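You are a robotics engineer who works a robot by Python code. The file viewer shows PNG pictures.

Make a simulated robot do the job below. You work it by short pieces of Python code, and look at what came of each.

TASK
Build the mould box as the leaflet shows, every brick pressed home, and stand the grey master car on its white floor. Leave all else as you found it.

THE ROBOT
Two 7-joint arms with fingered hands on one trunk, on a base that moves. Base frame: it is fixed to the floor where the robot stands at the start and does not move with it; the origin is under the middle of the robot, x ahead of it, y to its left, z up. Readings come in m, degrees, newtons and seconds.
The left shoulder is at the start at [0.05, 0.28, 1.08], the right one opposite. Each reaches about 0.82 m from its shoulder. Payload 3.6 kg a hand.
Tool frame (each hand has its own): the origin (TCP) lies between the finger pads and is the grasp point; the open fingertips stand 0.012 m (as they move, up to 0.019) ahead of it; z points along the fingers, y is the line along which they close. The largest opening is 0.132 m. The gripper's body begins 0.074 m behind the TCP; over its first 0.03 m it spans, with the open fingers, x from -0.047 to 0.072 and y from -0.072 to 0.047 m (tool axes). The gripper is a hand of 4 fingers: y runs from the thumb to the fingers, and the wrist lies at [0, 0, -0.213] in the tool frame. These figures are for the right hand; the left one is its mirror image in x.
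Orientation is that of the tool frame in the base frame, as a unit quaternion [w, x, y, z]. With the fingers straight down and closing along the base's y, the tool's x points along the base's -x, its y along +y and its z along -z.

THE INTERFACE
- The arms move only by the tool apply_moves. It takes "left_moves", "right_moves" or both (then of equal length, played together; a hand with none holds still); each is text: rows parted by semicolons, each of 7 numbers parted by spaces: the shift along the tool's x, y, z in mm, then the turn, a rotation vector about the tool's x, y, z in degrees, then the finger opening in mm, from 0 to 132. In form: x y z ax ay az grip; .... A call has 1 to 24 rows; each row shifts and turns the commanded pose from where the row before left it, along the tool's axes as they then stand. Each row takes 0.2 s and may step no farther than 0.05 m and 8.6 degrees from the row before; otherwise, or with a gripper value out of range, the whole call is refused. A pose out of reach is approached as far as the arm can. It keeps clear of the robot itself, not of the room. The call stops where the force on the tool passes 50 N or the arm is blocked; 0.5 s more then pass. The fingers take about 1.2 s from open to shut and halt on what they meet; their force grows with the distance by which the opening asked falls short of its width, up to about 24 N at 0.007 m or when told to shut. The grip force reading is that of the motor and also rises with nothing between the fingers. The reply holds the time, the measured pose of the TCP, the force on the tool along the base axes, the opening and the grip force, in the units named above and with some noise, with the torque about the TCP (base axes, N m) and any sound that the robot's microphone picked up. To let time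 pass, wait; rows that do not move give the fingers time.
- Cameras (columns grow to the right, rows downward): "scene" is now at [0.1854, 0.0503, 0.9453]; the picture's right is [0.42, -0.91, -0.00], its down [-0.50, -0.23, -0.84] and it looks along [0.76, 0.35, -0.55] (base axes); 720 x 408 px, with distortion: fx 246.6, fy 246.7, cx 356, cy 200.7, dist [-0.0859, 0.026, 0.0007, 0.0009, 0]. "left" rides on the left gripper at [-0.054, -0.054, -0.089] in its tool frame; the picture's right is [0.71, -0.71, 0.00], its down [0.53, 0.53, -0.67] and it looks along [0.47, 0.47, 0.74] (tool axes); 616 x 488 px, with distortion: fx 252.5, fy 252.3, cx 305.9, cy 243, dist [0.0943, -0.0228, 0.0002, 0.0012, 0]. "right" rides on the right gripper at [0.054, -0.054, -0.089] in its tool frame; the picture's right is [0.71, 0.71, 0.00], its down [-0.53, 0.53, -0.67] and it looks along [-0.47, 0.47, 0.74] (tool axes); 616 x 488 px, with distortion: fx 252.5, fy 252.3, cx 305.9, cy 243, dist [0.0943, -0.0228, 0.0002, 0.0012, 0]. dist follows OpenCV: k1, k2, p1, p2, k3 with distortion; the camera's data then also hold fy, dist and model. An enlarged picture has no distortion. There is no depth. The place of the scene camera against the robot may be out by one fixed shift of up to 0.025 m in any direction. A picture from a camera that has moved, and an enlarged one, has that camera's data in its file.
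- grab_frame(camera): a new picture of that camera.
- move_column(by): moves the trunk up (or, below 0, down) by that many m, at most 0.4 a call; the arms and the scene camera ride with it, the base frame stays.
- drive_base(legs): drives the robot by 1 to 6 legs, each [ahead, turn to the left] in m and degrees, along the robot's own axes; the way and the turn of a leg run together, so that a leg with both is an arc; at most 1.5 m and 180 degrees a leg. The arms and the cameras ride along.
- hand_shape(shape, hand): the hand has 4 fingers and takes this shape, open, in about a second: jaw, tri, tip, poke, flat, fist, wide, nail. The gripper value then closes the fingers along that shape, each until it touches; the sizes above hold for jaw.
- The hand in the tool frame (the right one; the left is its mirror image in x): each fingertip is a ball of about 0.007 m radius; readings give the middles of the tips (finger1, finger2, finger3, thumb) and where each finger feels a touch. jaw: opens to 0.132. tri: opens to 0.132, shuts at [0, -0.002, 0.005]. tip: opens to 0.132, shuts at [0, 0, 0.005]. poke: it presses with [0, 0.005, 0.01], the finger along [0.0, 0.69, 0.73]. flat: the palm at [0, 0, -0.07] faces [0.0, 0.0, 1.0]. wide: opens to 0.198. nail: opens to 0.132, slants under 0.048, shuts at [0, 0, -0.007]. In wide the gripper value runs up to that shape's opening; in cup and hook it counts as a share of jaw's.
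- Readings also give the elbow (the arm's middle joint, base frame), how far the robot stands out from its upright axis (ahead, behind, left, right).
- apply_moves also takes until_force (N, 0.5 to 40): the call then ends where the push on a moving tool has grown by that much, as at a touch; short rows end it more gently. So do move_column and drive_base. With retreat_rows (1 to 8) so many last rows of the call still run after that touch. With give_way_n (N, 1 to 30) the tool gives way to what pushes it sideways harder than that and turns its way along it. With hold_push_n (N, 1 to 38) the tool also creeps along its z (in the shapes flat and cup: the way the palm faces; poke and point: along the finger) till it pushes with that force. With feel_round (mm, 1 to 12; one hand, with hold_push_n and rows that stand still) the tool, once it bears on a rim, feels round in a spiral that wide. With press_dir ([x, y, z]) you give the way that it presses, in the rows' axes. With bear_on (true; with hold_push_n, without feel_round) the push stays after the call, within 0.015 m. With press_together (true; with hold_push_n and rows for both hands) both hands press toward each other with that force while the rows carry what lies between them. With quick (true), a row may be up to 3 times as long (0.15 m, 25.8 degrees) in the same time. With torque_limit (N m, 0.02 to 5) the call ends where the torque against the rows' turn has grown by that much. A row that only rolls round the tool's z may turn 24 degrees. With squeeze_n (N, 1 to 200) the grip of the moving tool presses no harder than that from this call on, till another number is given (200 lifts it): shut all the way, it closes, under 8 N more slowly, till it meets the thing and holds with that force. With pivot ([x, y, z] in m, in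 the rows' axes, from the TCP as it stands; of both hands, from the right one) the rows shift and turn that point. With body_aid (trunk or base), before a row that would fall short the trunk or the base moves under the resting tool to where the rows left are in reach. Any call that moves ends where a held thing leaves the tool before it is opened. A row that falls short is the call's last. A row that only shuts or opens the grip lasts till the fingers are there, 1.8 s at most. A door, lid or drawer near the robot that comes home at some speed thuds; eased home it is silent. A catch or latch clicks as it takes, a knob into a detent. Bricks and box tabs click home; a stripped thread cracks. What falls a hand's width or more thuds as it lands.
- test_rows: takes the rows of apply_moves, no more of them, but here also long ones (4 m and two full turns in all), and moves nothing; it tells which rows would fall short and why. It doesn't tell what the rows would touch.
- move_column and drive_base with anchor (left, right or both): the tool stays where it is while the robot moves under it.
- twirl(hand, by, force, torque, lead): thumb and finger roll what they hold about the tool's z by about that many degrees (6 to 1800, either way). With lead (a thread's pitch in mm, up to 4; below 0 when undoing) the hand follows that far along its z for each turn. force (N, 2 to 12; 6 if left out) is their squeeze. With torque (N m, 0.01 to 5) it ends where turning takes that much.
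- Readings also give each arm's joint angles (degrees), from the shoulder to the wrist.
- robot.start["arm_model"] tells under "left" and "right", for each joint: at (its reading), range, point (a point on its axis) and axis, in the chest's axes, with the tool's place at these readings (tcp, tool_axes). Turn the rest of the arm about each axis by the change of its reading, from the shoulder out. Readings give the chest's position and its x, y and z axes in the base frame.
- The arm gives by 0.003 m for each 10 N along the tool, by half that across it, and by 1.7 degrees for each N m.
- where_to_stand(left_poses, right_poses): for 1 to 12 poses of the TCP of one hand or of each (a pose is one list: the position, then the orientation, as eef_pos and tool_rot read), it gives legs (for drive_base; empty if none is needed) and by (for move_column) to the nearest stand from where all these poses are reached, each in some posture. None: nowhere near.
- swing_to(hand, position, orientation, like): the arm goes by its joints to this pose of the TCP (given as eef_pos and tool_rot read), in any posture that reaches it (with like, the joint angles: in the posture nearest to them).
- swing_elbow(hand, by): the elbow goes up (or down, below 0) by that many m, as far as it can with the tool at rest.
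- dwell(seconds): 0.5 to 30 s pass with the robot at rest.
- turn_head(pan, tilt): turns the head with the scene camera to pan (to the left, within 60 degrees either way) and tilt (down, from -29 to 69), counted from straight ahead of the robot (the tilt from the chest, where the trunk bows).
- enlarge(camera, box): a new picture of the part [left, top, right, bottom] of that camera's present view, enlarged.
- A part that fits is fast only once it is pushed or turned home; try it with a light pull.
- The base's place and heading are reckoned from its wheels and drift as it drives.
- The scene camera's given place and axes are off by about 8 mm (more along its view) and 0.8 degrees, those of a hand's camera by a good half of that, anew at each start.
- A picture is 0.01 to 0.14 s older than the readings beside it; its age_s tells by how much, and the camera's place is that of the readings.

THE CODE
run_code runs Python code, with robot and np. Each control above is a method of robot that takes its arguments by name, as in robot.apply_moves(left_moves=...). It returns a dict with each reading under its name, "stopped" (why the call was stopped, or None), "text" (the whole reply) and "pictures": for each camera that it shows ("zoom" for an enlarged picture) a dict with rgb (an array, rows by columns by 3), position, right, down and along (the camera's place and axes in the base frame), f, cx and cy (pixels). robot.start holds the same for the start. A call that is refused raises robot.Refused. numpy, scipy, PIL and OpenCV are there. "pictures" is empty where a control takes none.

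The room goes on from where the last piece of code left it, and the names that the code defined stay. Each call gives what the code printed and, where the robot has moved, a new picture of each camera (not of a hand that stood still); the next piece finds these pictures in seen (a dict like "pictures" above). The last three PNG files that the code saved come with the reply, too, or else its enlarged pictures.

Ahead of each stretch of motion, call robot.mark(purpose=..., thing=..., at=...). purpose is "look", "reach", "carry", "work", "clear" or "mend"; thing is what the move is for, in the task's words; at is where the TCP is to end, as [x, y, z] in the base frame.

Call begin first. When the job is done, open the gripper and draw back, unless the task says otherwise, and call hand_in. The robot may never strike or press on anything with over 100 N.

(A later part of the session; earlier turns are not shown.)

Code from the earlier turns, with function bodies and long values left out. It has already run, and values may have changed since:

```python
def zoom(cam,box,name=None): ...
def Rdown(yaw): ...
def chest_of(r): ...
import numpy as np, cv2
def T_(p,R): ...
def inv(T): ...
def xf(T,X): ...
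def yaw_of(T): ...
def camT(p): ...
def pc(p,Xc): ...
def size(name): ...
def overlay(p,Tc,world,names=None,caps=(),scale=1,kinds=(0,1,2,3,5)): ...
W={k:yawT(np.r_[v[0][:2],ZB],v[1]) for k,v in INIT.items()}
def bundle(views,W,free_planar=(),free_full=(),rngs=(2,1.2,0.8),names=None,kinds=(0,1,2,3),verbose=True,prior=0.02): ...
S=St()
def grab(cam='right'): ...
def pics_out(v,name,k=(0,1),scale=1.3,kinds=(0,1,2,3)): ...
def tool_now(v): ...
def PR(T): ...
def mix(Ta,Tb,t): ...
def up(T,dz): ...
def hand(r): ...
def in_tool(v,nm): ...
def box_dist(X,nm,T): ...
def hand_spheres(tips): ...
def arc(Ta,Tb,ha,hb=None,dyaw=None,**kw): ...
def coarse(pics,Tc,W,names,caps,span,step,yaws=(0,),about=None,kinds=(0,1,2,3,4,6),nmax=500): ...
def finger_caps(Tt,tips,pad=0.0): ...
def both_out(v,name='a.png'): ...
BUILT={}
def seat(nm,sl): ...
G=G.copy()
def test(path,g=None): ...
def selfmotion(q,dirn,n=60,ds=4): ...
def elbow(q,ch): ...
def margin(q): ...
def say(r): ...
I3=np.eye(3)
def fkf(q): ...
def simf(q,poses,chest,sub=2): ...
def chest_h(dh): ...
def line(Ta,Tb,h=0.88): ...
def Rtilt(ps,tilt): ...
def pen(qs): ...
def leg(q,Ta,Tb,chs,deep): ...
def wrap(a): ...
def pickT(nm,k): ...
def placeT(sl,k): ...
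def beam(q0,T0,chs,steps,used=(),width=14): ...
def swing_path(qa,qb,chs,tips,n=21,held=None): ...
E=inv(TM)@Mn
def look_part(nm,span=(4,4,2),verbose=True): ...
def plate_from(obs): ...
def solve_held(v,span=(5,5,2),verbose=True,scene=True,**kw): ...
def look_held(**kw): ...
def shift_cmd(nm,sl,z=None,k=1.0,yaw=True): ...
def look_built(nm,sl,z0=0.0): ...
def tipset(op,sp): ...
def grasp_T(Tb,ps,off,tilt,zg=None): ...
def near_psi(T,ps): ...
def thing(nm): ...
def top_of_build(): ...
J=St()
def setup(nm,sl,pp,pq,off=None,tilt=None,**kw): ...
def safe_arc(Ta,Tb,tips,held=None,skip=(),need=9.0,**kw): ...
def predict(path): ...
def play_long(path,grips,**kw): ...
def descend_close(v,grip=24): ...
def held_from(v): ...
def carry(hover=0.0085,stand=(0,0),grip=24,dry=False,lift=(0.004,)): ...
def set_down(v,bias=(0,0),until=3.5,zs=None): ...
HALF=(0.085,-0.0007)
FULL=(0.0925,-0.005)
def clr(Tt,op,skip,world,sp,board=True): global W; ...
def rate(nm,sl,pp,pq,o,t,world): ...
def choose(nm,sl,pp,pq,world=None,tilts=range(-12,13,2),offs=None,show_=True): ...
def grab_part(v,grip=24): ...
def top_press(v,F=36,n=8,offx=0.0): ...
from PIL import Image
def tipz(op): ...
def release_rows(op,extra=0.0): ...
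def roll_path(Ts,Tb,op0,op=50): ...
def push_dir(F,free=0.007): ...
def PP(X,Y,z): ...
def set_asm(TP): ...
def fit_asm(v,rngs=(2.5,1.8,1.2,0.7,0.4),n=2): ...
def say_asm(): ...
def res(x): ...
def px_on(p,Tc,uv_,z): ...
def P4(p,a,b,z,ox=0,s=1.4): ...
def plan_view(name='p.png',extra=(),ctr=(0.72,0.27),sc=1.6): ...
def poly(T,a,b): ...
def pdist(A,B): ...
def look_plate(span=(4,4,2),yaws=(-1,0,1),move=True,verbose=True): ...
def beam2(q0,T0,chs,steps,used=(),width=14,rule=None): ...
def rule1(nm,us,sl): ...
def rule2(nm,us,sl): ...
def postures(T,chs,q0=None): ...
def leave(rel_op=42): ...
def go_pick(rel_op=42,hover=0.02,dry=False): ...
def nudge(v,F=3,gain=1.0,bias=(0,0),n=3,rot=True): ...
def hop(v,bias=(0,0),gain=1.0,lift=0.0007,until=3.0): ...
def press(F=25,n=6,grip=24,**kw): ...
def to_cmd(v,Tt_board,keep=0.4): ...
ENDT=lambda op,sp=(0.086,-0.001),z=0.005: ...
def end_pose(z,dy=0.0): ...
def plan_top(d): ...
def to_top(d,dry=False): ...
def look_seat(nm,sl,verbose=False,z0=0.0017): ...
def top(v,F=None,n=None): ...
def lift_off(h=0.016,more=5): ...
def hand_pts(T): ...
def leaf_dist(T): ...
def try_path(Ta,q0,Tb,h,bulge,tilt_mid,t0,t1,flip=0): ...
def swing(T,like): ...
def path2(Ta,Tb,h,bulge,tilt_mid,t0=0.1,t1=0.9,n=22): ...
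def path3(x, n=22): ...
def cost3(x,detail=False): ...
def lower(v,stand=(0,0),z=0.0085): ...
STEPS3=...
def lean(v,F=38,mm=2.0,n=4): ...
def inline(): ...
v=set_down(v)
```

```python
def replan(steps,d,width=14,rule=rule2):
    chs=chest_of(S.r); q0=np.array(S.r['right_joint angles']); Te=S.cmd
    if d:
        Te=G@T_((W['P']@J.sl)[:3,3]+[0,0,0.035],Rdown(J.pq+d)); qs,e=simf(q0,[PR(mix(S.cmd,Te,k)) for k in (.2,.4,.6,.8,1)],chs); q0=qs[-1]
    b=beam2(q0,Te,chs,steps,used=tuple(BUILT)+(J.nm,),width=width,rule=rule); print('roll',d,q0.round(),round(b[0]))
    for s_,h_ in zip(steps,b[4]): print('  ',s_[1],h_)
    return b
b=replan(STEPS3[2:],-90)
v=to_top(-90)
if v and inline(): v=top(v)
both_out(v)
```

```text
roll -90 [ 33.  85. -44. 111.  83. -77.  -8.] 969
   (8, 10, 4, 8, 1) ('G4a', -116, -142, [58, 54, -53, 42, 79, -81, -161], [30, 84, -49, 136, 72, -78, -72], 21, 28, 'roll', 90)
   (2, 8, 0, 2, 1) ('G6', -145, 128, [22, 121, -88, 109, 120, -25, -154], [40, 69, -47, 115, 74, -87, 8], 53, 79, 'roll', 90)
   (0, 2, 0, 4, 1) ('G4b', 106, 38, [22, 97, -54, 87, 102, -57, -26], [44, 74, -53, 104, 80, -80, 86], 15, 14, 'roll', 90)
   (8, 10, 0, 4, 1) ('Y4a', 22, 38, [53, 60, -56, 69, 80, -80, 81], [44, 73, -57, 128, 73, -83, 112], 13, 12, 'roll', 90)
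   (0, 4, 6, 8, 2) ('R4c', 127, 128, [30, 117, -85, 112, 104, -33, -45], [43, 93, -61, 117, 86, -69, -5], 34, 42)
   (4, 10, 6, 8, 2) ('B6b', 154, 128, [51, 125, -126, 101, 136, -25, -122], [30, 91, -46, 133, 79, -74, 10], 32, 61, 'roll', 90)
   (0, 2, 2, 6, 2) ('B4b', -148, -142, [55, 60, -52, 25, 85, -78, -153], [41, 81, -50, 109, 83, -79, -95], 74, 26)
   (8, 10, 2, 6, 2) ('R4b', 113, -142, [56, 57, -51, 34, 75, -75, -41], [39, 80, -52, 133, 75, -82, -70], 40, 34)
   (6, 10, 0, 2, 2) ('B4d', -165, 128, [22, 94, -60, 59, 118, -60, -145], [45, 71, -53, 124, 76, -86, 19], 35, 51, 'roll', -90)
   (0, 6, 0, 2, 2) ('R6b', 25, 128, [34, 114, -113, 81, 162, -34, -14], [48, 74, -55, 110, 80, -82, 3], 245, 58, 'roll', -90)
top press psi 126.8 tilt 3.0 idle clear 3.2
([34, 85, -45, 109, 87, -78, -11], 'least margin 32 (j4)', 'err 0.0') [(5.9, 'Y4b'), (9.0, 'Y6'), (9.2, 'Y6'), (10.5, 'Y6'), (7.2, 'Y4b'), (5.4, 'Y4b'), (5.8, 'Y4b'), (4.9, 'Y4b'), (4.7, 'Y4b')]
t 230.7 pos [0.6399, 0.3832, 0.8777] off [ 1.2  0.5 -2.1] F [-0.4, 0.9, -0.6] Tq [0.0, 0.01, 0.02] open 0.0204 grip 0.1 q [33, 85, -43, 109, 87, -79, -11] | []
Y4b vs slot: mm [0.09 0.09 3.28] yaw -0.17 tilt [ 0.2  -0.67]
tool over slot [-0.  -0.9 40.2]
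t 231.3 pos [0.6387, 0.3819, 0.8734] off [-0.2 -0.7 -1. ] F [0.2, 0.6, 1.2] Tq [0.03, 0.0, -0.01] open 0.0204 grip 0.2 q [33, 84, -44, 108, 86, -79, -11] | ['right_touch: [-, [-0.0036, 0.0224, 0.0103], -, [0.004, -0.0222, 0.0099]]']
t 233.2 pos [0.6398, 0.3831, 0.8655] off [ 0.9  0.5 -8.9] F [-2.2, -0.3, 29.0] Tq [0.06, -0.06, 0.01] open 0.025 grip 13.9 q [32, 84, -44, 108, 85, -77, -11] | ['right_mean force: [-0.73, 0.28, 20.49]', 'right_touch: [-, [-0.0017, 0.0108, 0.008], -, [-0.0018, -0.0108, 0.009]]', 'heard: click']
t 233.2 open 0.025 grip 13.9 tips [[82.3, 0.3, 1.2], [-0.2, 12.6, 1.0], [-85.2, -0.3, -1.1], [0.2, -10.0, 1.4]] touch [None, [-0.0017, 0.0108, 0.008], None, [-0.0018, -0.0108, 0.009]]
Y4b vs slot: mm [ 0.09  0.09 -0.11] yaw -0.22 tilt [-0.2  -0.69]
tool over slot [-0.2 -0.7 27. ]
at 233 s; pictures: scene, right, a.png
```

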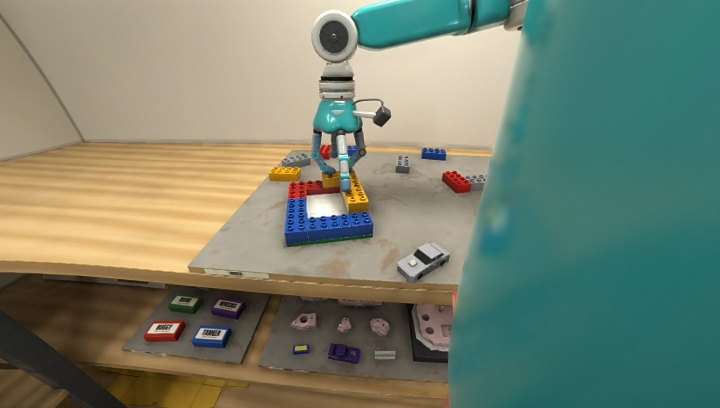

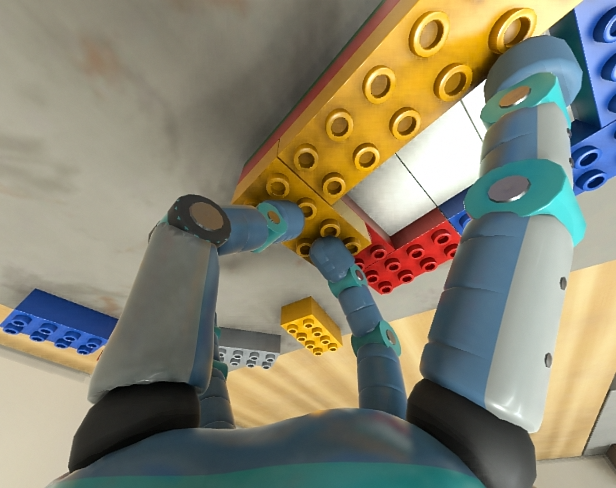

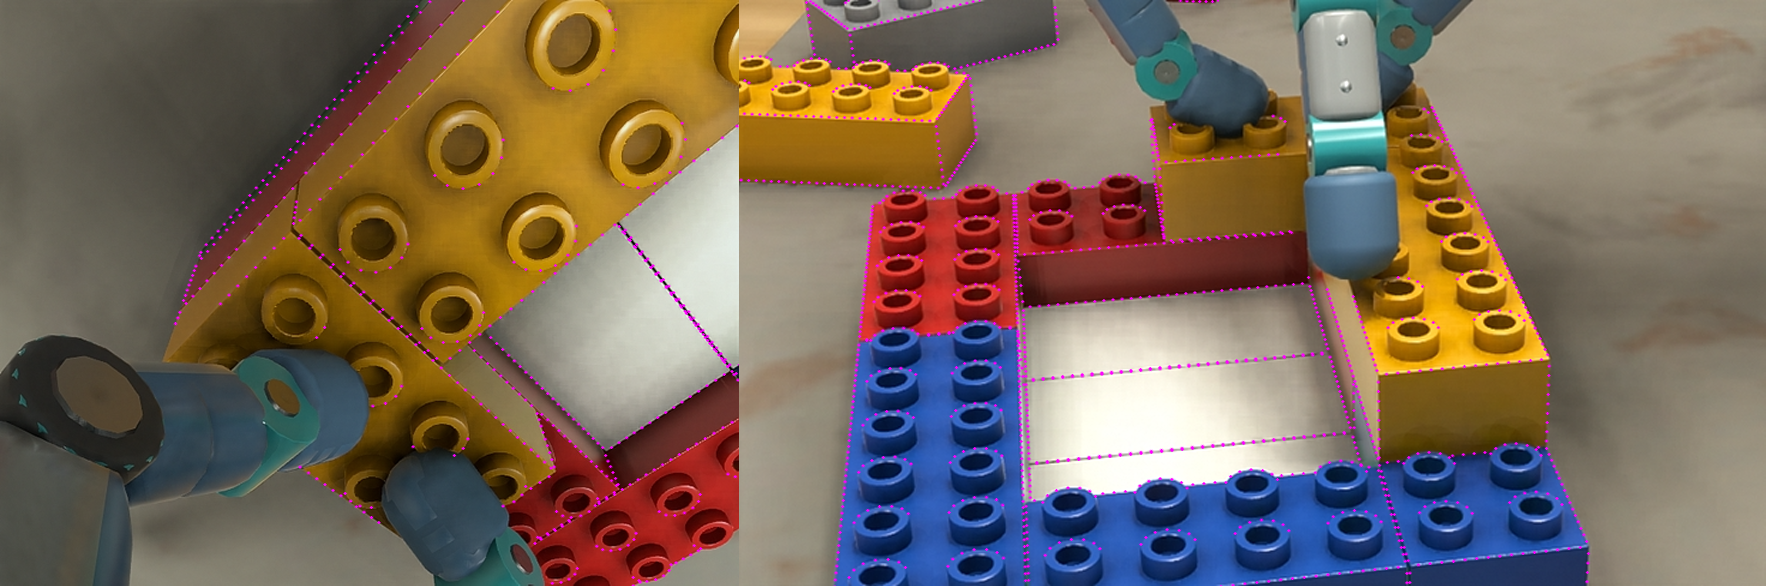

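```python
seat(J.nm,J.sl); v=lift_off(more=5)
for nm,pp,pq in (('G4a',244,218),('G4a',64,38),('G4b',106,38),('G4b',106,218)):
    choose(nm,(8,10,4,8,1),pp,pq,offs=range(-18,19,2))
Image.fromarray(overlay(v['full'],v['Tc'],W,caps=v['caps'],scale=1.2,kinds=(0,1,2,3))).save('a.png')
for first in ('G4a','G4b'):
    b=replan(STEPS3[2:],0,rule=lambda nm,us,sl: rule2(nm,us,sl) and not(sl==(8,10,4,8,1) and nm!=first))
```

```text
t 234.3 pos [0.6393, 0.382, 0.8833] off [-0.5 -1.1 -0.2] F [0.0, -0.1, -0.2] Tq [-0.02, 0.05, 0.03] open 0.025 grip 0.0 q [33, 85, -43, 109, 87, -79, -11] | []
t 234.3 open 0.025 grip 0.0 tips [[95.8, 0.2, -9.6], [-0.3, 20.1, 5.1], [-96.2, -0.2, -9.1], [-0.6, -20.2, 6.4]] touch None
plate [586.2 376.6 816. ] yaw 36.8 slopes [0. 0.] corners [(0, 0, 0.0), (0, 8, 0.0), (10, 0, 0.0), (10, 8, 0.0)]
tool over slot [ 0.4  0.6 44.9]
G4a (8, 10, 4, 8, 1) 243 217 off -18 tilt 4 score 12.9 {'pick': (2.7, 'R4b', 0), 'down': (5.1, 'B6a', 2), 'home': (0.5, 'B6a', 2), 'off': (2.1, 'B6a', 2)}
G4a (8, 10, 4, 8, 1) 63 397 off 18 tilt -4 score 12.9 {'pick': (2.7, 'R4b', 2), 'down': (5.1, 'B6a', 0), 'home': (0.5, 'B6a', 0), 'off': (2.1, 'B6a', 0)}
G4b (8, 10, 4, 8, 1) 105 397 off 10 tilt 0 score 13.8 {'pick': (10.5, 'board', 0), 'down': (3.2, 'Y6', 1), 'home': (2.2, 'Y6', 1), 'off': (2.6, 'Y6', 1)}
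G4b (8, 10, 4, 8, 1) 105 217 off -10 tilt 0 score 13.8 {'pick': (10.5, 'board', 0), 'down': (3.2, 'Y6', 3), 'home': (2.2, 'Y6', 3), 'off': (2.6, 'Y6', 3)}
roll 0 [ 33.  85. -43. 109.  87. -79. -11.] 1020
   (8, 10, 4, 8, 1) ('G4a', -116, -142, [58, 53, -53, 42, 78, -81, -161], [30, 84, -48, 135, 72, -78, -73], 21, 27, 'roll', 90)
   (2, 8, 0, 2, 1) ('G6', -145, 128, [21, 121, -87, 109, 120, -25, -154], [39, 69, -46, 114, 74, -87, 7], 53, 81, 'roll', 90)
   (0, 2, 0, 4, 1) ('G4b', 106, 38, [21, 97, -52, 87, 101, -58, -26], [43, 74, -52, 103, 79, -81, 85], 15, 14, 'roll', 90)
   (8, 10, 0, 4, 1) ('Y4a', 22, 38, [53, 60, -55, 69, 79, -81, 81], [43, 73, -56, 127, 73, -83, 111], 13, 12, 'roll', 90)
   (0, 4, 6, 8, 2) ('R4c', 127, 128, [29, 117, -84, 112, 104, -33, -45], [42, 92, -59, 116, 86, -69, -6], 35, 43)
   (4, 10, 6, 8, 2) ('B6b', 154, 128, [50, 125, -125, 102, 136, -25, -122], [28, 90, -44, 132, 79, -75, 9], 33, 63, 'roll', 90)
   (0, 2, 2, 6, 2) ('B4b', -148, -142, [55, 59, -51, 25, 84, -79, -153], [40, 81, -48, 108, 82, -80, -96], 74, 25)
   (8, 10, 2, 6, 2) ('R4b', 113, -142, [55, 56, -49, 34, 74, -75, -42], [38, 79, -50, 133, 76, -83, -71], 40, 35)
   (6, 10, 0, 2, 2) ('B4d', -165, 128, [21, 94, -57, 59, 117, -60, -144], [44, 71, -51, 124, 76, -87, 18], 36, 53, 'roll', -90)
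   (0, 6, 0, 2, 2) ('R6b', 25, 128, [32, 115, -111, 81, 162, -34, -14], [47, 74, -53, 109, 80, -83, 2], 282, 62, 'roll', -90)
roll 0 [ 33.  85. -43. 109.  87. -79. -11.] 1771
   (8, 10, 4, 8, 1) ('G4b', 106, 38, [16, 96, -45, 86, 100, -60, -25], [27, 82, -44, 135, 72, -80, 106], 26, 37, 'roll', 90)
   (2, 8, 0, 2, 1) ('G6', -145, 128, [29, 121, -94, 109, 117, -26, -152], [46, 73, -56, 114, 77, -81, 8], 63, 52, 'roll', -90)
   (0, 2, 0, 4, 1) ('G4a', 64, 38, [58, 53, -52, 42, 78, -81, 19], [41, 73, -48, 103, 78, -83, 85], 58, 19, 'roll', 90)
   (8, 10, 0, 4, 1) ('Y4a', 22, 38, [51, 59, -52, 69, 77, -82, 80], [40, 71, -52, 127, 72, -86, 110], 13, 12, 'roll', 90)
   (0, 4, 6, 8, 2) ('R4c', 127, 128, [24, 117, -80, 112, 105, -32, -45], [38, 92, -54, 116, 86, -71, -6], 42, 43)
   (4, 10, 6, 8, 2) ('B6b', 154, 128, [47, 125, -123, 102, 139, -24, -124], [22, 88, -37, 132, 78, -78, 8], 40, 77, 'roll', -90)
   (0, 2, 2, 6, 2) ('B4b', 32, 38, [53, 58, -40, 25, 74, -81, 26], [31, 75, -34, 108, 78, -88, 82], 74, 25)
   (8, 10, 2, 6, 2) ('R4b', 113, -142, [55, 56, -46, 33, 71, -76, -42], [35, 78, -46, 133, 75, -85, -71], 51, 36)
   (6, 10, 0, 2, 2) ('B4d', -165, 128, [17, 93, -51, 59, 114, -62, -144], [41, 69, -47, 124, 75, -90, 17], 43, 60, 'roll', 90)
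   (0, 6, 0, 2, 2) ('R6b', -155, 128, [85, 126, -145, 84, 126, -42, -171], [75, 79, -91, 110, 89, -65, 4], 928, 71, 'roll', -90)
at 234 s; pictures: scene, right, a.png
```

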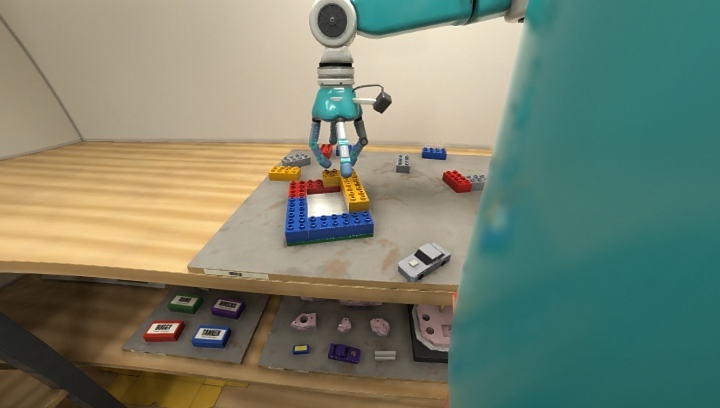

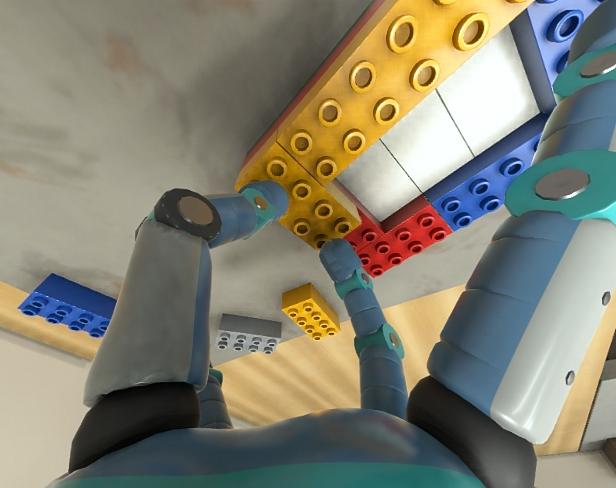

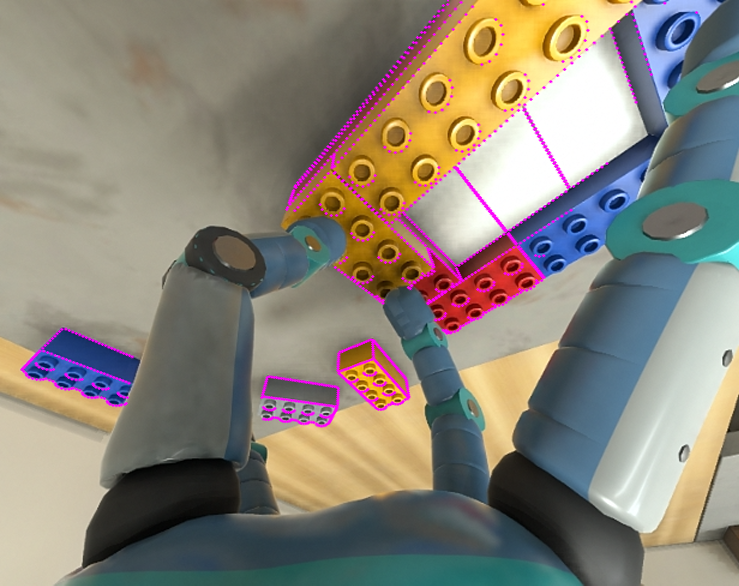

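```python
DRIFT=np.array([-0.025,0.10,0])*1e-3
setup('G4a',(8,10,4,8,1),243,217,off=-0.016,tilt=5)
for o,t in ((-12,6),(-14,5),(-14,6),(-16,5),(-18,4)): print(o,t,rate(J.nm,J.slt,J.pp,J.pq,o,t,W))
def look_part(nm,span=(4,4,2),verbose=True,step=0.8):
    full=grab('right'); rep=camT(full); Tc=inv(G)@rep@E
    _,_,s=size(nm); bx=xf(W[nm],np.array([[x,y,z] for x in (-s[0]/2,s[0]/2) for y in (-s[1]/2,s[1]/2) for z in (0,s[2]+.004)])); uvs=pc(full,xf(inv(Tc),bx))
    lo=np.maximum(uvs.min(0)-18,0); hi=np.minimum(uvs.max(0)+18,[616,488])
    v=dict(pics=[zoom('right',[int(lo[0]),int(lo[1]),int(hi[0]),int(hi[1])])],Tc=Tc,rep=rep,full=full,names=[nm],free=False,tips=S.r['right_fingertips'])
    v['caps']=finger_caps(tool_now(v),v['tips']); old=W[nm].copy()
    D,s=coarse(v['pics'],Tc,W,[nm],v['caps'],span,step,yaws=(-1.5,0,1.5),about=W[nm][:3,3]); W[nm]=D@W[nm]
    bundle([v],W,free_4=[nm],rngs=(1.3,0.8,0.45),kinds=(0,1,2,3,4,6),verbose=verbose)
    d=W[nm][:3,3]-old[:3,3]; W[nm][:3,3]-=d; v['Tc']=T_(-d,I3)@v['Tc']; v['caps']=finger_caps(tool_now(v),v['tips'])
    if verbose: print(nm,'seen off by',np.round(d*1e3,1),'yaw %.2f'%wrap(yaw_of(W[nm])-yaw_of(old)),'in tool',in_tool(v,nm))
    return v
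def grab_part(v,grip=24):
    r=descend_close(v,grip); hand(r)
    tc=r.get('right_touch')
    if r['stopped'] or not(tc and tc[1] and tc[3]): print('NO GRIP'); return None
    v=look_part(J.nm,span=(4.8,4.8,2.4)); held_from(v); return v
v=go_pick()
if v: pics_out(v,'a.png',k=(0,),scale=1.0)
```

```text
-12 6 (7.18, {'pick': (3.4, 'R4b', 0), 'down': (2.0, 'B6a', 2), 'home': (-2.5, 'B6a', 2), 'off': (-1.0, 'B6a', 2)})
-14 5 (9.319999999999999, {'pick': (2.4, 'R4b', 0), 'down': (3.3, 'B6a', 2), 'home': (-1.5, 'B6a', 2), 'off': (0.2, 'B6a', 2)})
-14 6 (7.039999999999999, {'pick': (3.8, 'R4b', 0), 'down': (2.1, 'B6a', 2), 'home': (-2.5, 'B6a', 2), 'off': (-1.0, 'B6a', 2)})
-16 5 (9.679999999999998, {'pick': (3.0, 'R4b', 0), 'down': (3.5, 'B6a', 2), 'home': (-1.2, 'B6a', 2), 'off': (0.4, 'B6a', 2)})
-18 4 (12.92, {'pick': (2.7, 'R4b', 0), 'down': (5.1, 'B6a', 2), 'home': (0.5, 'B6a', 2), 'off': (2.1, 'B6a', 2)})
arc h 0.896 clear 19.2 rows 17 ([60, 51, -57, 43, 75, -82, -156], 'least margin 16 (j7)', 'err 0.2')
t 238.4 pos [0.7049, 0.5631, 0.8526] off [-0.7 -0.  -2.1] F [0.2, -0.3, -1.0] Tq [0.01, 0.01, 0.0] open 0.0398 grip 0.1 q [61, 53, -55, 46, 74, -85, -155] | []
fit px: {'G4a': (0.57, 298)}
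G4a seen off by [-1.5 -0.2 -0.5] yaw -0.09 in tool ([12.19, 0.34, 42.29], 'yaw 0.10', 'zaxis deg', [5.1, 0.18])
at 238 s; pictures: scene, right, a.png
```

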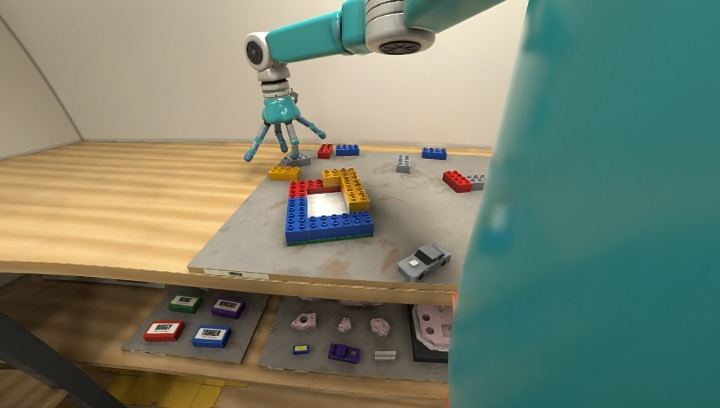

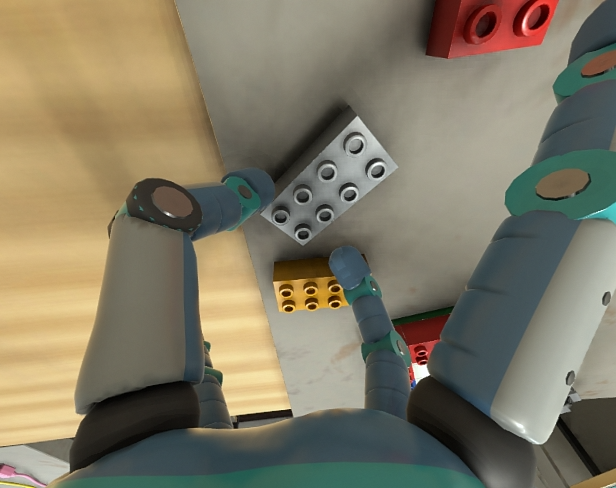

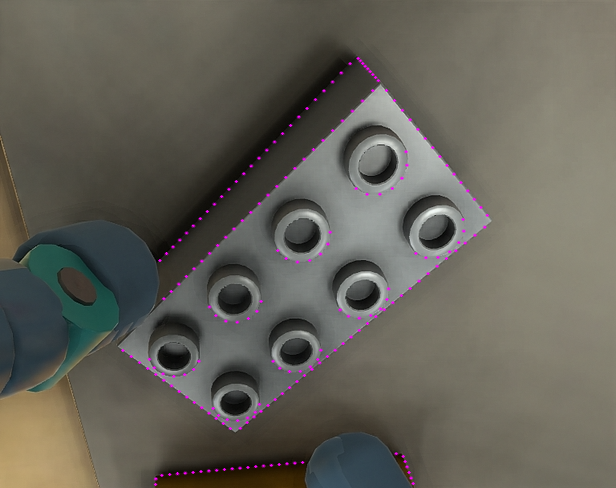

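```python
J.off=-0.017; J.tilt=4
v=grab_part(v)
if v: v=carry(stand=(-0.005,0))
```

```text
t 240.3 pos [0.7032, 0.5633, 0.8339] off [-0.5 -0.1 -1. ] F [0.4, 0.0, -1.4] Tq [-0.02, 0.0, 0.0] open 0.0274 grip 11.8 q [59, 51, -54, 44, 74, -83, -156] | ['right_touch: [-, [0.0, 0.0155, 0.0044], -, [-0.0004, -0.0145, 0.0045]]']
t 240.3 open 0.0274 grip 11.8 tips [[90.0, 0.2, -4.5], [0.2, 20.6, 5.2], [-88.5, -0.3, -2.5], [0.3, -18.6, 4.5]] touch [None, [0.0, 0.0155, 0.0044], None, [-0.0004, -0.0145, 0.0045]]
fit px: {'G4a': (0.64, 284)}
G4a seen off by [-1.5  0.1  0.4] yaw 0.49 in tool ([16.12, 0.39, 21.53], 'yaw -0.38', 'zaxis deg', [3.94, -0.01])
arc h 0.911 clear 11.3 rows 13 ([34, 75, -51, 131, 71, -86, -71], 'least margin 11 (j4)', 'err 1.3')
t 243.1 pos [0.5243, 0.3154, 0.8658] off [-0.7  0.3 -0.9] F [-0.1, -0.3, 0.1] Tq [-0.03, 0.0, -0.01] open 0.0281 grip 13.0 q [38, 79, -51, 133, 75, -86, -70] | ['right_touch: [-, [0.0001, 0.0159, 0.0051], -, [0.0005, -0.0161, 0.0052]]']
t 243.1 open 0.0281 grip 13.0 tips [[75.5, 0.3, 4.9], [0.2, 20.6, 5.2], [-74.8, -0.3, 3.0], [0.3, -18.6, 4.5]] touch [None, [0.0001, 0.0159, 0.0051], None, [0.0005, -0.0161, 0.0052]]
coarse [1. 0. 0.] 0.719 0.825
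fit px: {'Y6': (0.61, 425), 'B4c': (0.38, 176), 'B4a': (0.13, 34), 'B6a': (0.32, 312), 'T4c': (0.08, 94), 'T4a': (0.08, 113), 'R4a': (0.19, 105), 'R4d': (0.48, 8), 'T4b': (0.17, 47)}
fit px: {'G4a': (0.44, 681)}
held moved by ([-0.4, 0.3, -0.1], [0.2, 1.51, -0.46])
vision-cmd ([-1.0, 1.4, -0.6], [-0.06, 0.16, 0.27]) in tool ([15.72, 0.12, 21.58], 'yaw 0.08', 'zaxis deg', [5.45, 0.19])
G4a vs slot: mm [2.12 4.68 7.8 ] yaw -0.18 tilt [-1.57  0.04]
at 243 s; pictures: scene, right, a.png
```

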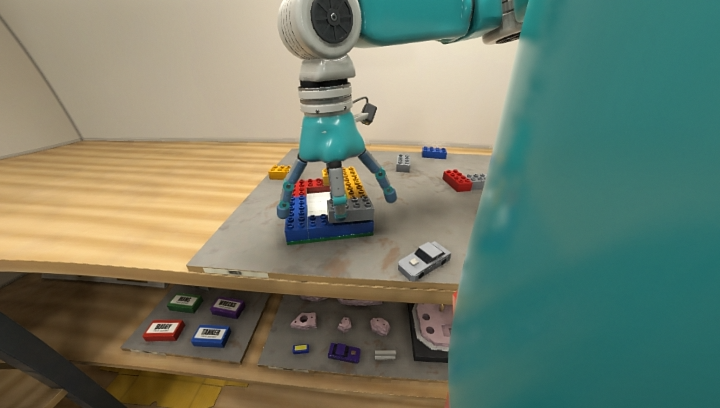

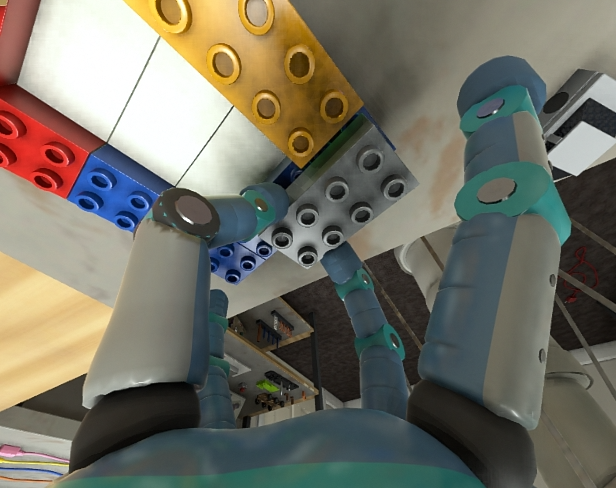

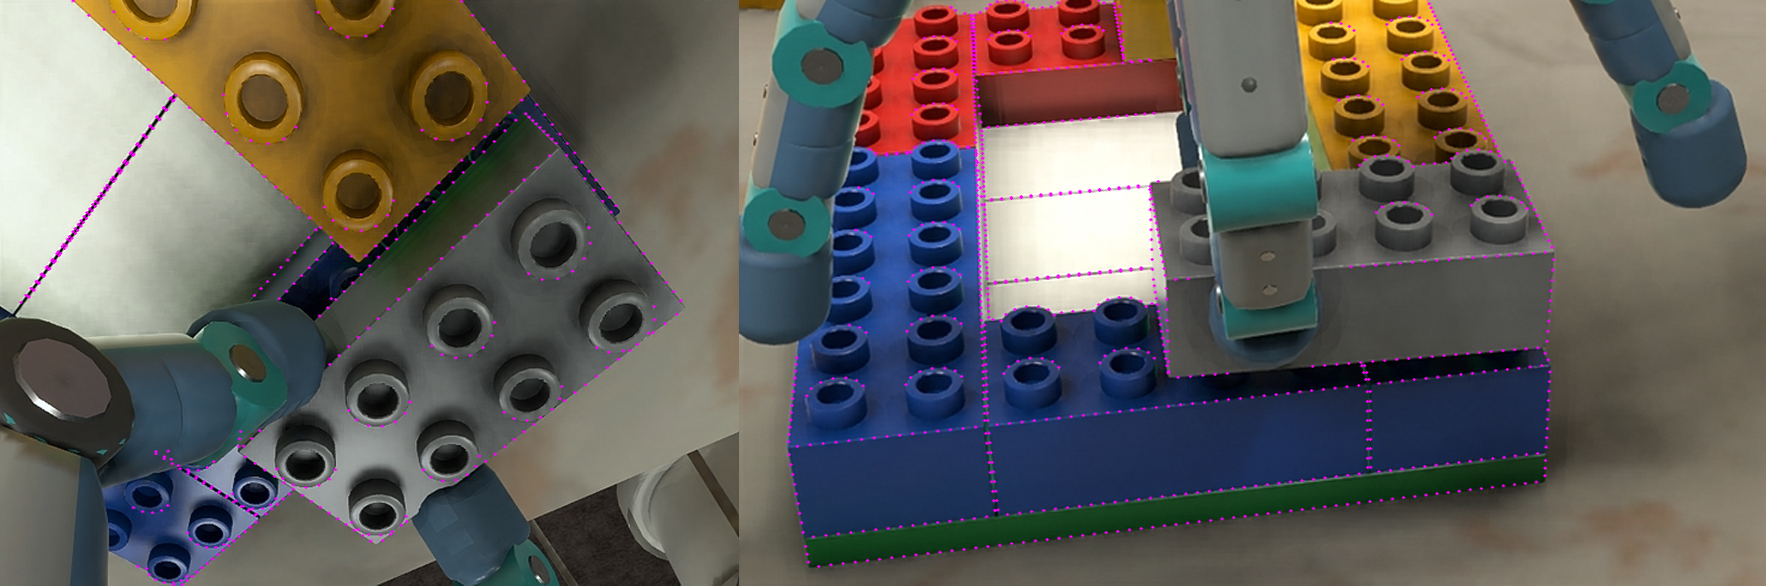

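```python
v=set_down(v); both_out(v); print(inline())
```

```text
t 245.1 pos [0.5294, 0.3162, 0.8619] off [ 0.2 -0.7  4. ] F [-0.5, 0.5, 1.3] Tq [0.01, 0.01, 0.0] open 0.0277 grip 12.4 q [38, 78, -52, 132, 75, -87, -71] | ['right_touch: [-, [-0.0004, 0.0158, 0.005], -, [-0.0005, -0.0149, 0.0044]]', "stopped in row 7 (right hand): the force on the tool changed by as much as was asked; the commanded pose now lies on the row's line, as far along as the tool got"]
G4a vs slot: mm [-0.01  0.05  3.33] yaw 0.06 tilt [0.83 0.38]
([15.9, 0.08, 20.99], 'yaw -0.32', 'zaxis deg', [4.53, 0.3])
True
at 245 s; pictures: scene, right, a.png
```

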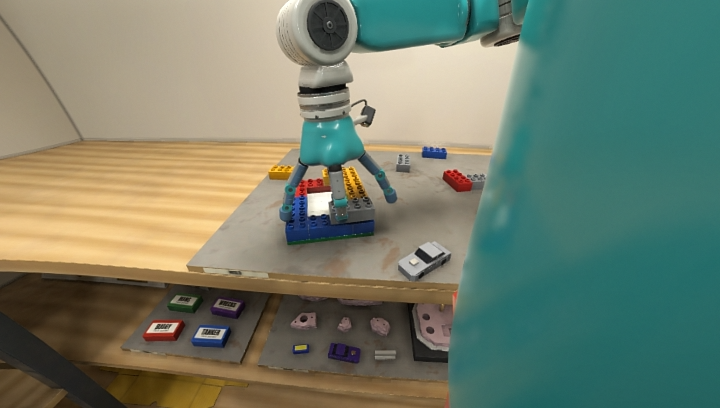

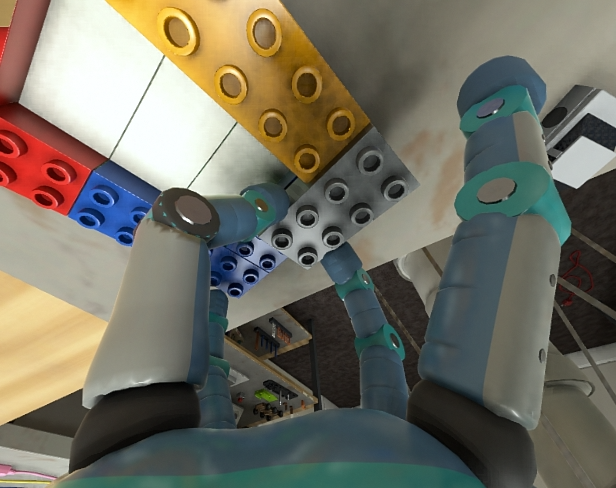

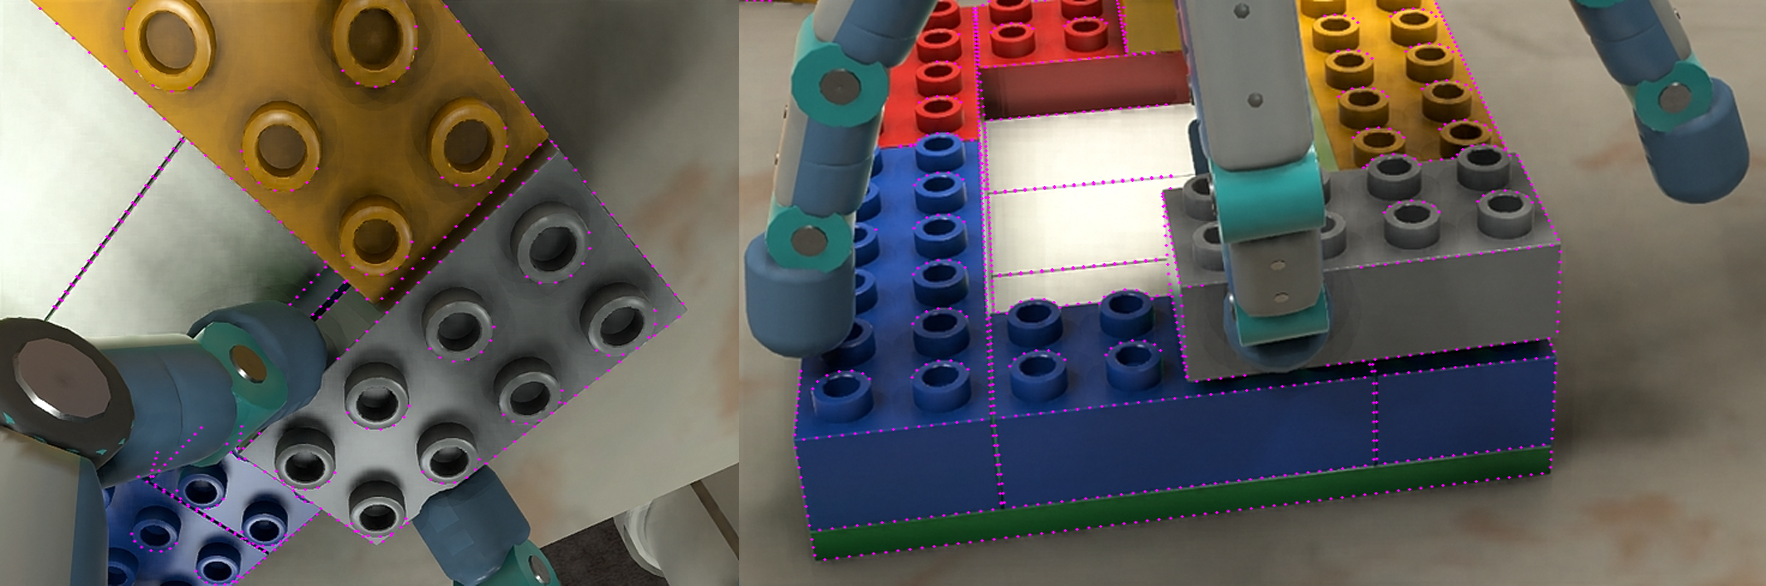

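```python
b1=replan(STEPS3[3:],90); b2=replan(STEPS3[3:],-90)
to_top(90,dry=True); to_top(-90,dry=True)
for pp,pq in ((215,128),(35,128),(215,308)): choose('G6',(2,8,0,2,1),pp,pq,offs=range(-28,29,4))
```

```text
roll 90 [  38.   88.  -56.  136.   76.  -75. -162.] 842
   (2, 8, 0, 2, 1) ('G6', -145, 128, [24, 121, -90, 109, 120, -25, -154], [41, 70, -49, 114, 75, -85, 7], 49, 70, 'roll', 90)
   (0, 2, 0, 4, 1) ('G4b', 106, 38, [24, 98, -56, 87, 102, -57, -26], [45, 75, -55, 103, 80, -79, 85], 15, 13, 'roll', 90)
   (8, 10, 0, 4, 1) ('Y4a', 22, 38, [54, 61, -58, 69, 81, -79, 81], [45, 74, -59, 128, 73, -81, 111], 13, 11, 'roll', 90)
   (0, 4, 6, 8, 2) ('R4c', 127, 128, [32, 117, -87, 112, 104, -33, -45], [45, 93, -63, 116, 87, -68, -6], 31, 42)
   (4, 10, 6, 8, 2) ('B6b', 154, 128, [52, 126, -127, 101, 135, -25, -121], [32, 92, -49, 132, 79, -73, 10], 33, 54, 'roll', 90)
   (0, 2, 2, 6, 2) ('B4b', -148, -142, [55, 60, -54, 25, 87, -78, -153], [43, 82, -53, 108, 84, -78, -96], 73, 25)
   (8, 10, 2, 6, 2) ('R4b', 113, -142, [56, 57, -54, 34, 77, -74, -41], [41, 81, -54, 133, 76, -81, -70], 39, 33)
   (6, 10, 0, 2, 2) ('B4d', -165, 128, [25, 95, -63, 59, 119, -59, -145], [47, 72, -56, 124, 77, -85, 18], 31, 47, 'roll', -90)
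   (0, 6, 0, 2, 2) ('R6b', 25, 128, [37, 115, -115, 81, 161, -34, -13], [50, 75, -57, 109, 81, -81, 3], 209, 53, 'roll', -90)
roll -90 [ 27.  84. -42. 136.  75. -81.  16.] 849
   (2, 8, 0, 2, 1) ('G6', -145, 128, [24, 121, -90, 109, 119, -25, -154], [42, 71, -50, 114, 75, -85, 8], 87, 67, 'roll', 90)
   (0, 2, 0, 4, 1) ('G4b', 106, 38, [25, 98, -57, 87, 103, -57, -26], [46, 75, -56, 104, 81, -79, 85], 15, 13, 'roll', 90)
   (8, 10, 0, 4, 1) ('Y4a', 22, 38, [55, 61, -59, 69, 81, -79, 81], [46, 74, -60, 128, 73, -81, 111], 13, 11, 'roll', 90)
   (0, 4, 6, 8, 2) ('R4c', 127, 128, [33, 117, -87, 112, 103, -33, -45], [46, 93, -64, 116, 87, -68, -6], 30, 42)
   (4, 10, 6, 8, 2) ('B6b', 154, 128, [53, 126, -128, 101, 134, -25, -121], [33, 92, -51, 132, 79, -72, 10], 34, 52, 'roll', 90)
   (0, 2, 2, 6, 2) ('B4b', -148, -142, [55, 60, -55, 25, 87, -78, -153], [44, 82, -54, 108, 84, -77, -96], 73, 24)
   (8, 10, 2, 6, 2) ('R4b', 113, -142, [57, 57, -55, 34, 78, -74, -41], [42, 81, -56, 133, 76, -80, -70], 39, 32)
   (6, 10, 0, 2, 2) ('B4d', -165, 128, [26, 95, -65, 59, 120, -59, -146], [48, 73, -57, 124, 77, -84, 19], 30, 46, 'roll', -90)
   (0, 6, 0, 2, 2) ('R6b', 25, 128, [38, 115, -117, 81, 161, -34, -13], [51, 75, -59, 110, 82, -80, 3], 190, 50, 'roll', -90)
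top press psi -53.1 tilt 3.0 idle clear 3.2
([37, 88, -53, 139, 73, -77, -159], 'least margin 5 (j4)', 'err 0.2') [(5.6, 'G4a'), (9.0, 'G4a'), (9.9, 'Y6'), (10.5, 'Y6'), (7.2, 'G4a'), (5.4, 'G4a'), (5.8, 'G4a'), (4.9, 'G4a'), (4.7, 'G4a')]
top press psi 126.9 tilt -3.0 idle clear 3.2
([29, 85, -43, 139, 72, -82, 19], 'least margin 5 (j4)', 'err 0.2') [(5.6, 'G4a'), (9.0, 'G4a'), (9.9, 'Y6'), (8.7, 'Y6'), (7.2, 'G4a'), (5.4, 'G4a'), (5.8, 'G4a'), (4.9, 'G4a'), (4.7, 'G4a')]
G6 (2, 8, 0, 2, 1) 214 127 off -16 tilt 6 score 12.9 {'pick': (2.9, 'B6b', 0), 'down': (9.8, 'R4a', 2), 'home': (6.4, 'R4a', 2), 'off': (7.5, 'R4a', 2)}
G6 (2, 8, 0, 2, 1) 34 127 off 16 tilt -6 score 12.9 {'pick': (2.9, 'B6b', 2), 'down': (9.8, 'B6a', 0), 'home': (6.4, 'B6a', 0), 'off': (7.5, 'B6a', 0)}
G6 (2, 8, 0, 2, 1) 214 307 off -16 tilt 6 score 12.9 {'pick': (2.9, 'B6b', 0), 'down': (9.8, 'B6a', 2), 'home': (6.4, 'B6a', 2), 'off': (7.5, 'B6a', 2)}
at 245 s; pictures: scene
```

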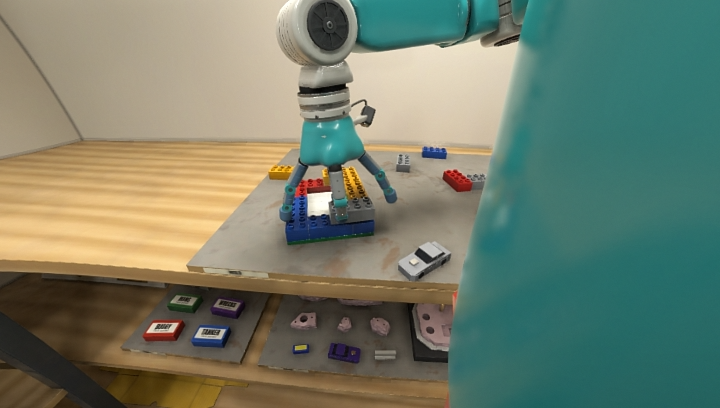

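```python
def plan_top(d):
    J.pe=near_psi(W['P']@J.sl,J.pq)+d; J.eop=53 if J.nm[1]=='6' else 21; best=None
    for te in (0,1.5,-1.5):
        J.te=te; T=up(end_pose(0),-0.0035); X,R,I=hand_spheres(ENDT(J.eop,(0.084,0.0),0.0018)); m=(I==0)|(I==2); Xw=xf(T,X[m])
        c=min((box_dist(Xw,k,W[k])-R[m]).min() for k in W if k!=J.nm)*1e3
        sc=min(c,2.5)-abs(te)*0.1
        if best is None or sc>best[0]: best=(sc,te,c)
    J.te=best[1]; print('top press psi %.1f tilt %.1f idle clear %.1f'%(wrap(J.pe),J.te,best[2]))
v=to_top(90)
if v and inline(): v=top(v,F=31)
both_out(v)
```

```text
top press psi -53.1 tilt 1.5 idle clear 1.2
([37, 88, -53, 138, 75, -76, -161], 'least margin 6 (j4)', 'err 0.2') [(5.6, 'G4a'), (9.1, 'G4a'), (9.9, 'Y6'), (10.5, 'Y6'), (7.3, 'G4a'), (5.4, 'G4a'), (5.8, 'G4a'), (5.0, 'G4a'), (4.7, 'G4a')]
t 247.8 pos [0.5411, 0.3042, 0.8792] off [ 0.4  1.7 -0.6] F [0.5, 0.8, 0.5] Tq [-0.01, 0.0, -0.01] open 0.0218 grip 0.0 q [37, 88, -52, 138, 76, -77, -161] | []
G4a vs slot: mm [-0.02  0.07  3.27] yaw -0.13 tilt [0.86 0.16]
tool over slot [-0.  -0.5 41.3]
t 248.7 pos [0.5408, 0.3028, 0.8741] off [ 0.4 -0.4 -0.1] F [-0.4, 0.8, 0.6] Tq [-0.02, -0.03, 0.01] open 0.021 grip 0.0 q [36, 88, -53, 138, 74, -76, -161] | ['right_touch: [-, [0.004, 0.0229, 0.0084], -, [0.0039, -0.0197, 0.0109]]']
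t 250.6 pos [0.5409, 0.3015, 0.8655] off [ 0.5 -1.7 -8.7] F [2.8, -1.9, 24.9] Tq [-0.03, 0.04, 0.04] open 0.0247 grip 9.8 q [35, 87, -53, 138, 72, -75, -161] | ['right_mean force: [1.42, -1.48, 22.44]', 'right_touch: [-, [-0.0021, 0.0102, 0.0081], -, [-0.0016, -0.0109, 0.0084]]', 'heard: click']
t 250.6 open 0.0247 grip 9.8 tips [[90.0, -0.8, -4.6], [0.1, 11.7, 1.1], [-88.0, -0.1, -2.5], [0.0, -12.3, 2.0]] touch [None, [-0.0021, 0.0102, 0.0081], None, [-0.0016, -0.0109, 0.0084]]
G4a vs slot: mm [ 0.02  0.06 -0.14] yaw -0.13 tilt [0.09 0.33]
tool over slot [-0.7  0.6 27.3]
at 251 s; pictures: scene, right, a.png
```

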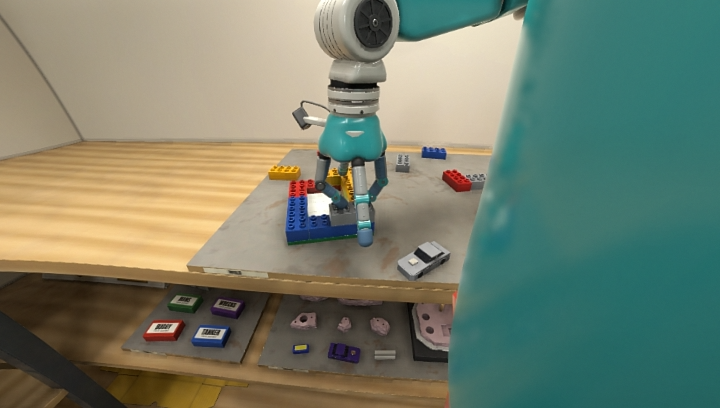

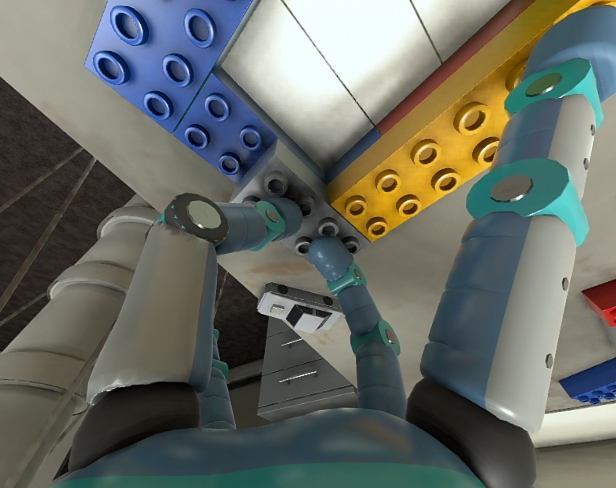

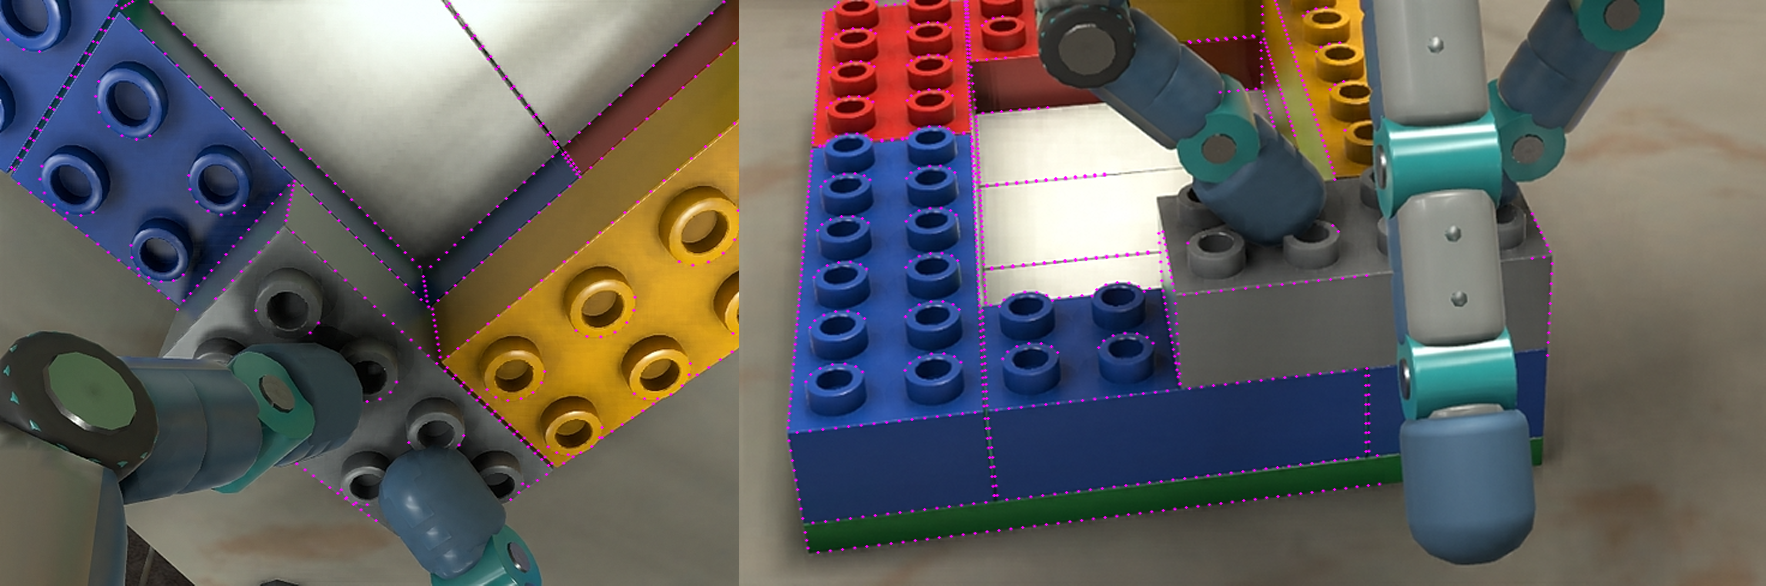

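```python
seat(J.nm,J.sl); v=lift_off(h=0.013,more=5)
setup('G6',(2,8,0,2,1),214,127,off=-0.016,tilt=6); go_pick(dry=True)
def trace(path,q=None):
    qs,e=simf(S.r['right_joint angles'] if q is None else q,path,chest_of(S.r)); print(qs.round().astype(int).tolist(),round(e*1e3,1)); return qs
Tg=G@grasp_T(W[J.nm],J.pp,J.off,J.tilt); path,h,c=safe_arc(S.cmd,up(Tg,0.02),tipset(J.op,HALF),a0=0.011,a1=0.008); qs=trace(path+[PR(Tg)]); print(test(path+[PR(Tg)],42))
Tq=G@grasp_T(W['P']@J.sl,J.pq,J.off,J.tilt); p2=arc(up(Tg,0.004),up(Tq,0.0085),0.915,a0=0.01,a1=0.004); trace(p2,qs[-1])
Image.fromarray(overlay(v['full'],v['Tc'],W,caps=v['caps'],scale=1.2,kinds=(0,1,2,3))).save('a.png')
```

```text
t 251.7 pos [0.5405, 0.3016, 0.8806] off [-0.4  0.1  0.1] F [0.5, 0.9, 0.2] Tq [-0.04, 0.0, 0.02] open 0.0278 grip 0.1 q [36, 88, -52, 139, 75, -77, -161] | []
t 251.7 open 0.0278 grip 0.1 tips [[95.3, 0.0, -8.2], [0.2, 20.1, 5.2], [-93.7, 0.5, -6.9], [0.0, -19.7, 5.1]] touch None
plate [587. 376. 816.] yaw 37.0 slopes [0. 0.] corners [(0, 0, 0.0), (0, 8, 0.0), (10, 0, 0.0), (10, 8, 0.0)]
tool over slot [-0.4  0.9 41. ]
arc h 0.893 clear 15.2 rows 14 ([16, 120, -77, 113, 102, -31, -133], 'least margin 4 (j4)', 'err 0.5')
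[[36, 91, -51, 139, 76, -76, -158], [34, 95, -51, 140, 77, -73, -153], [31, 100, -51, 140, 78, -69, -149], [28, 107, -51, 140, 80, -63, -146], [26, 113, -54, 139, 82, -57, -144], [24, 118, -57, 137, 84, -51, -142], [22, 123, -60, 135, 87, -46, -142], [21, 126, -64, 132, 90, -41, -143], [20, 128, -68, 129, 95, -38, -143], [20, 128, -71, 125, 99, -36, -144], [19, 128, -74, 121, 103, -35, -143], [19, 127, -76, 118, 106, -34, -141], [18, 125, -77, 115, 107, -33, -137], [17, 124, -77, 115, 105, -32, -136], [16, 120, -77, 113, 102, -31, -133]] 0.5
every row is in reach
[[17, 123, -77, 114, 105, -32, -135], [19, 127, -75, 117, 109, -36, -134], [19, 128, -71, 118, 109, -40, -124], [19, 127, -65, 120, 108, -44, -111], [19, 125, -59, 122, 106, -49, -96], [20, 120, -52, 122, 104, -55, -81], [22, 113, -46, 122, 101, -63, -66], [25, 104, -42, 121, 97, -72, -52], [31, 95, -41, 119, 94, -79, -39], [36, 88, -42, 117, 92, -84, -28], [40, 81, -43, 114, 90, -87, -17], [42, 76, -45, 111, 87, -88, -8], [43, 73, -46, 109, 85, -88, 0], [42, 71, -47, 108, 84, -87, 0], [42, 71, -47, 108, 83, -86, 0]] 0.9
at 252 s; pictures: scene, right, a.png
```

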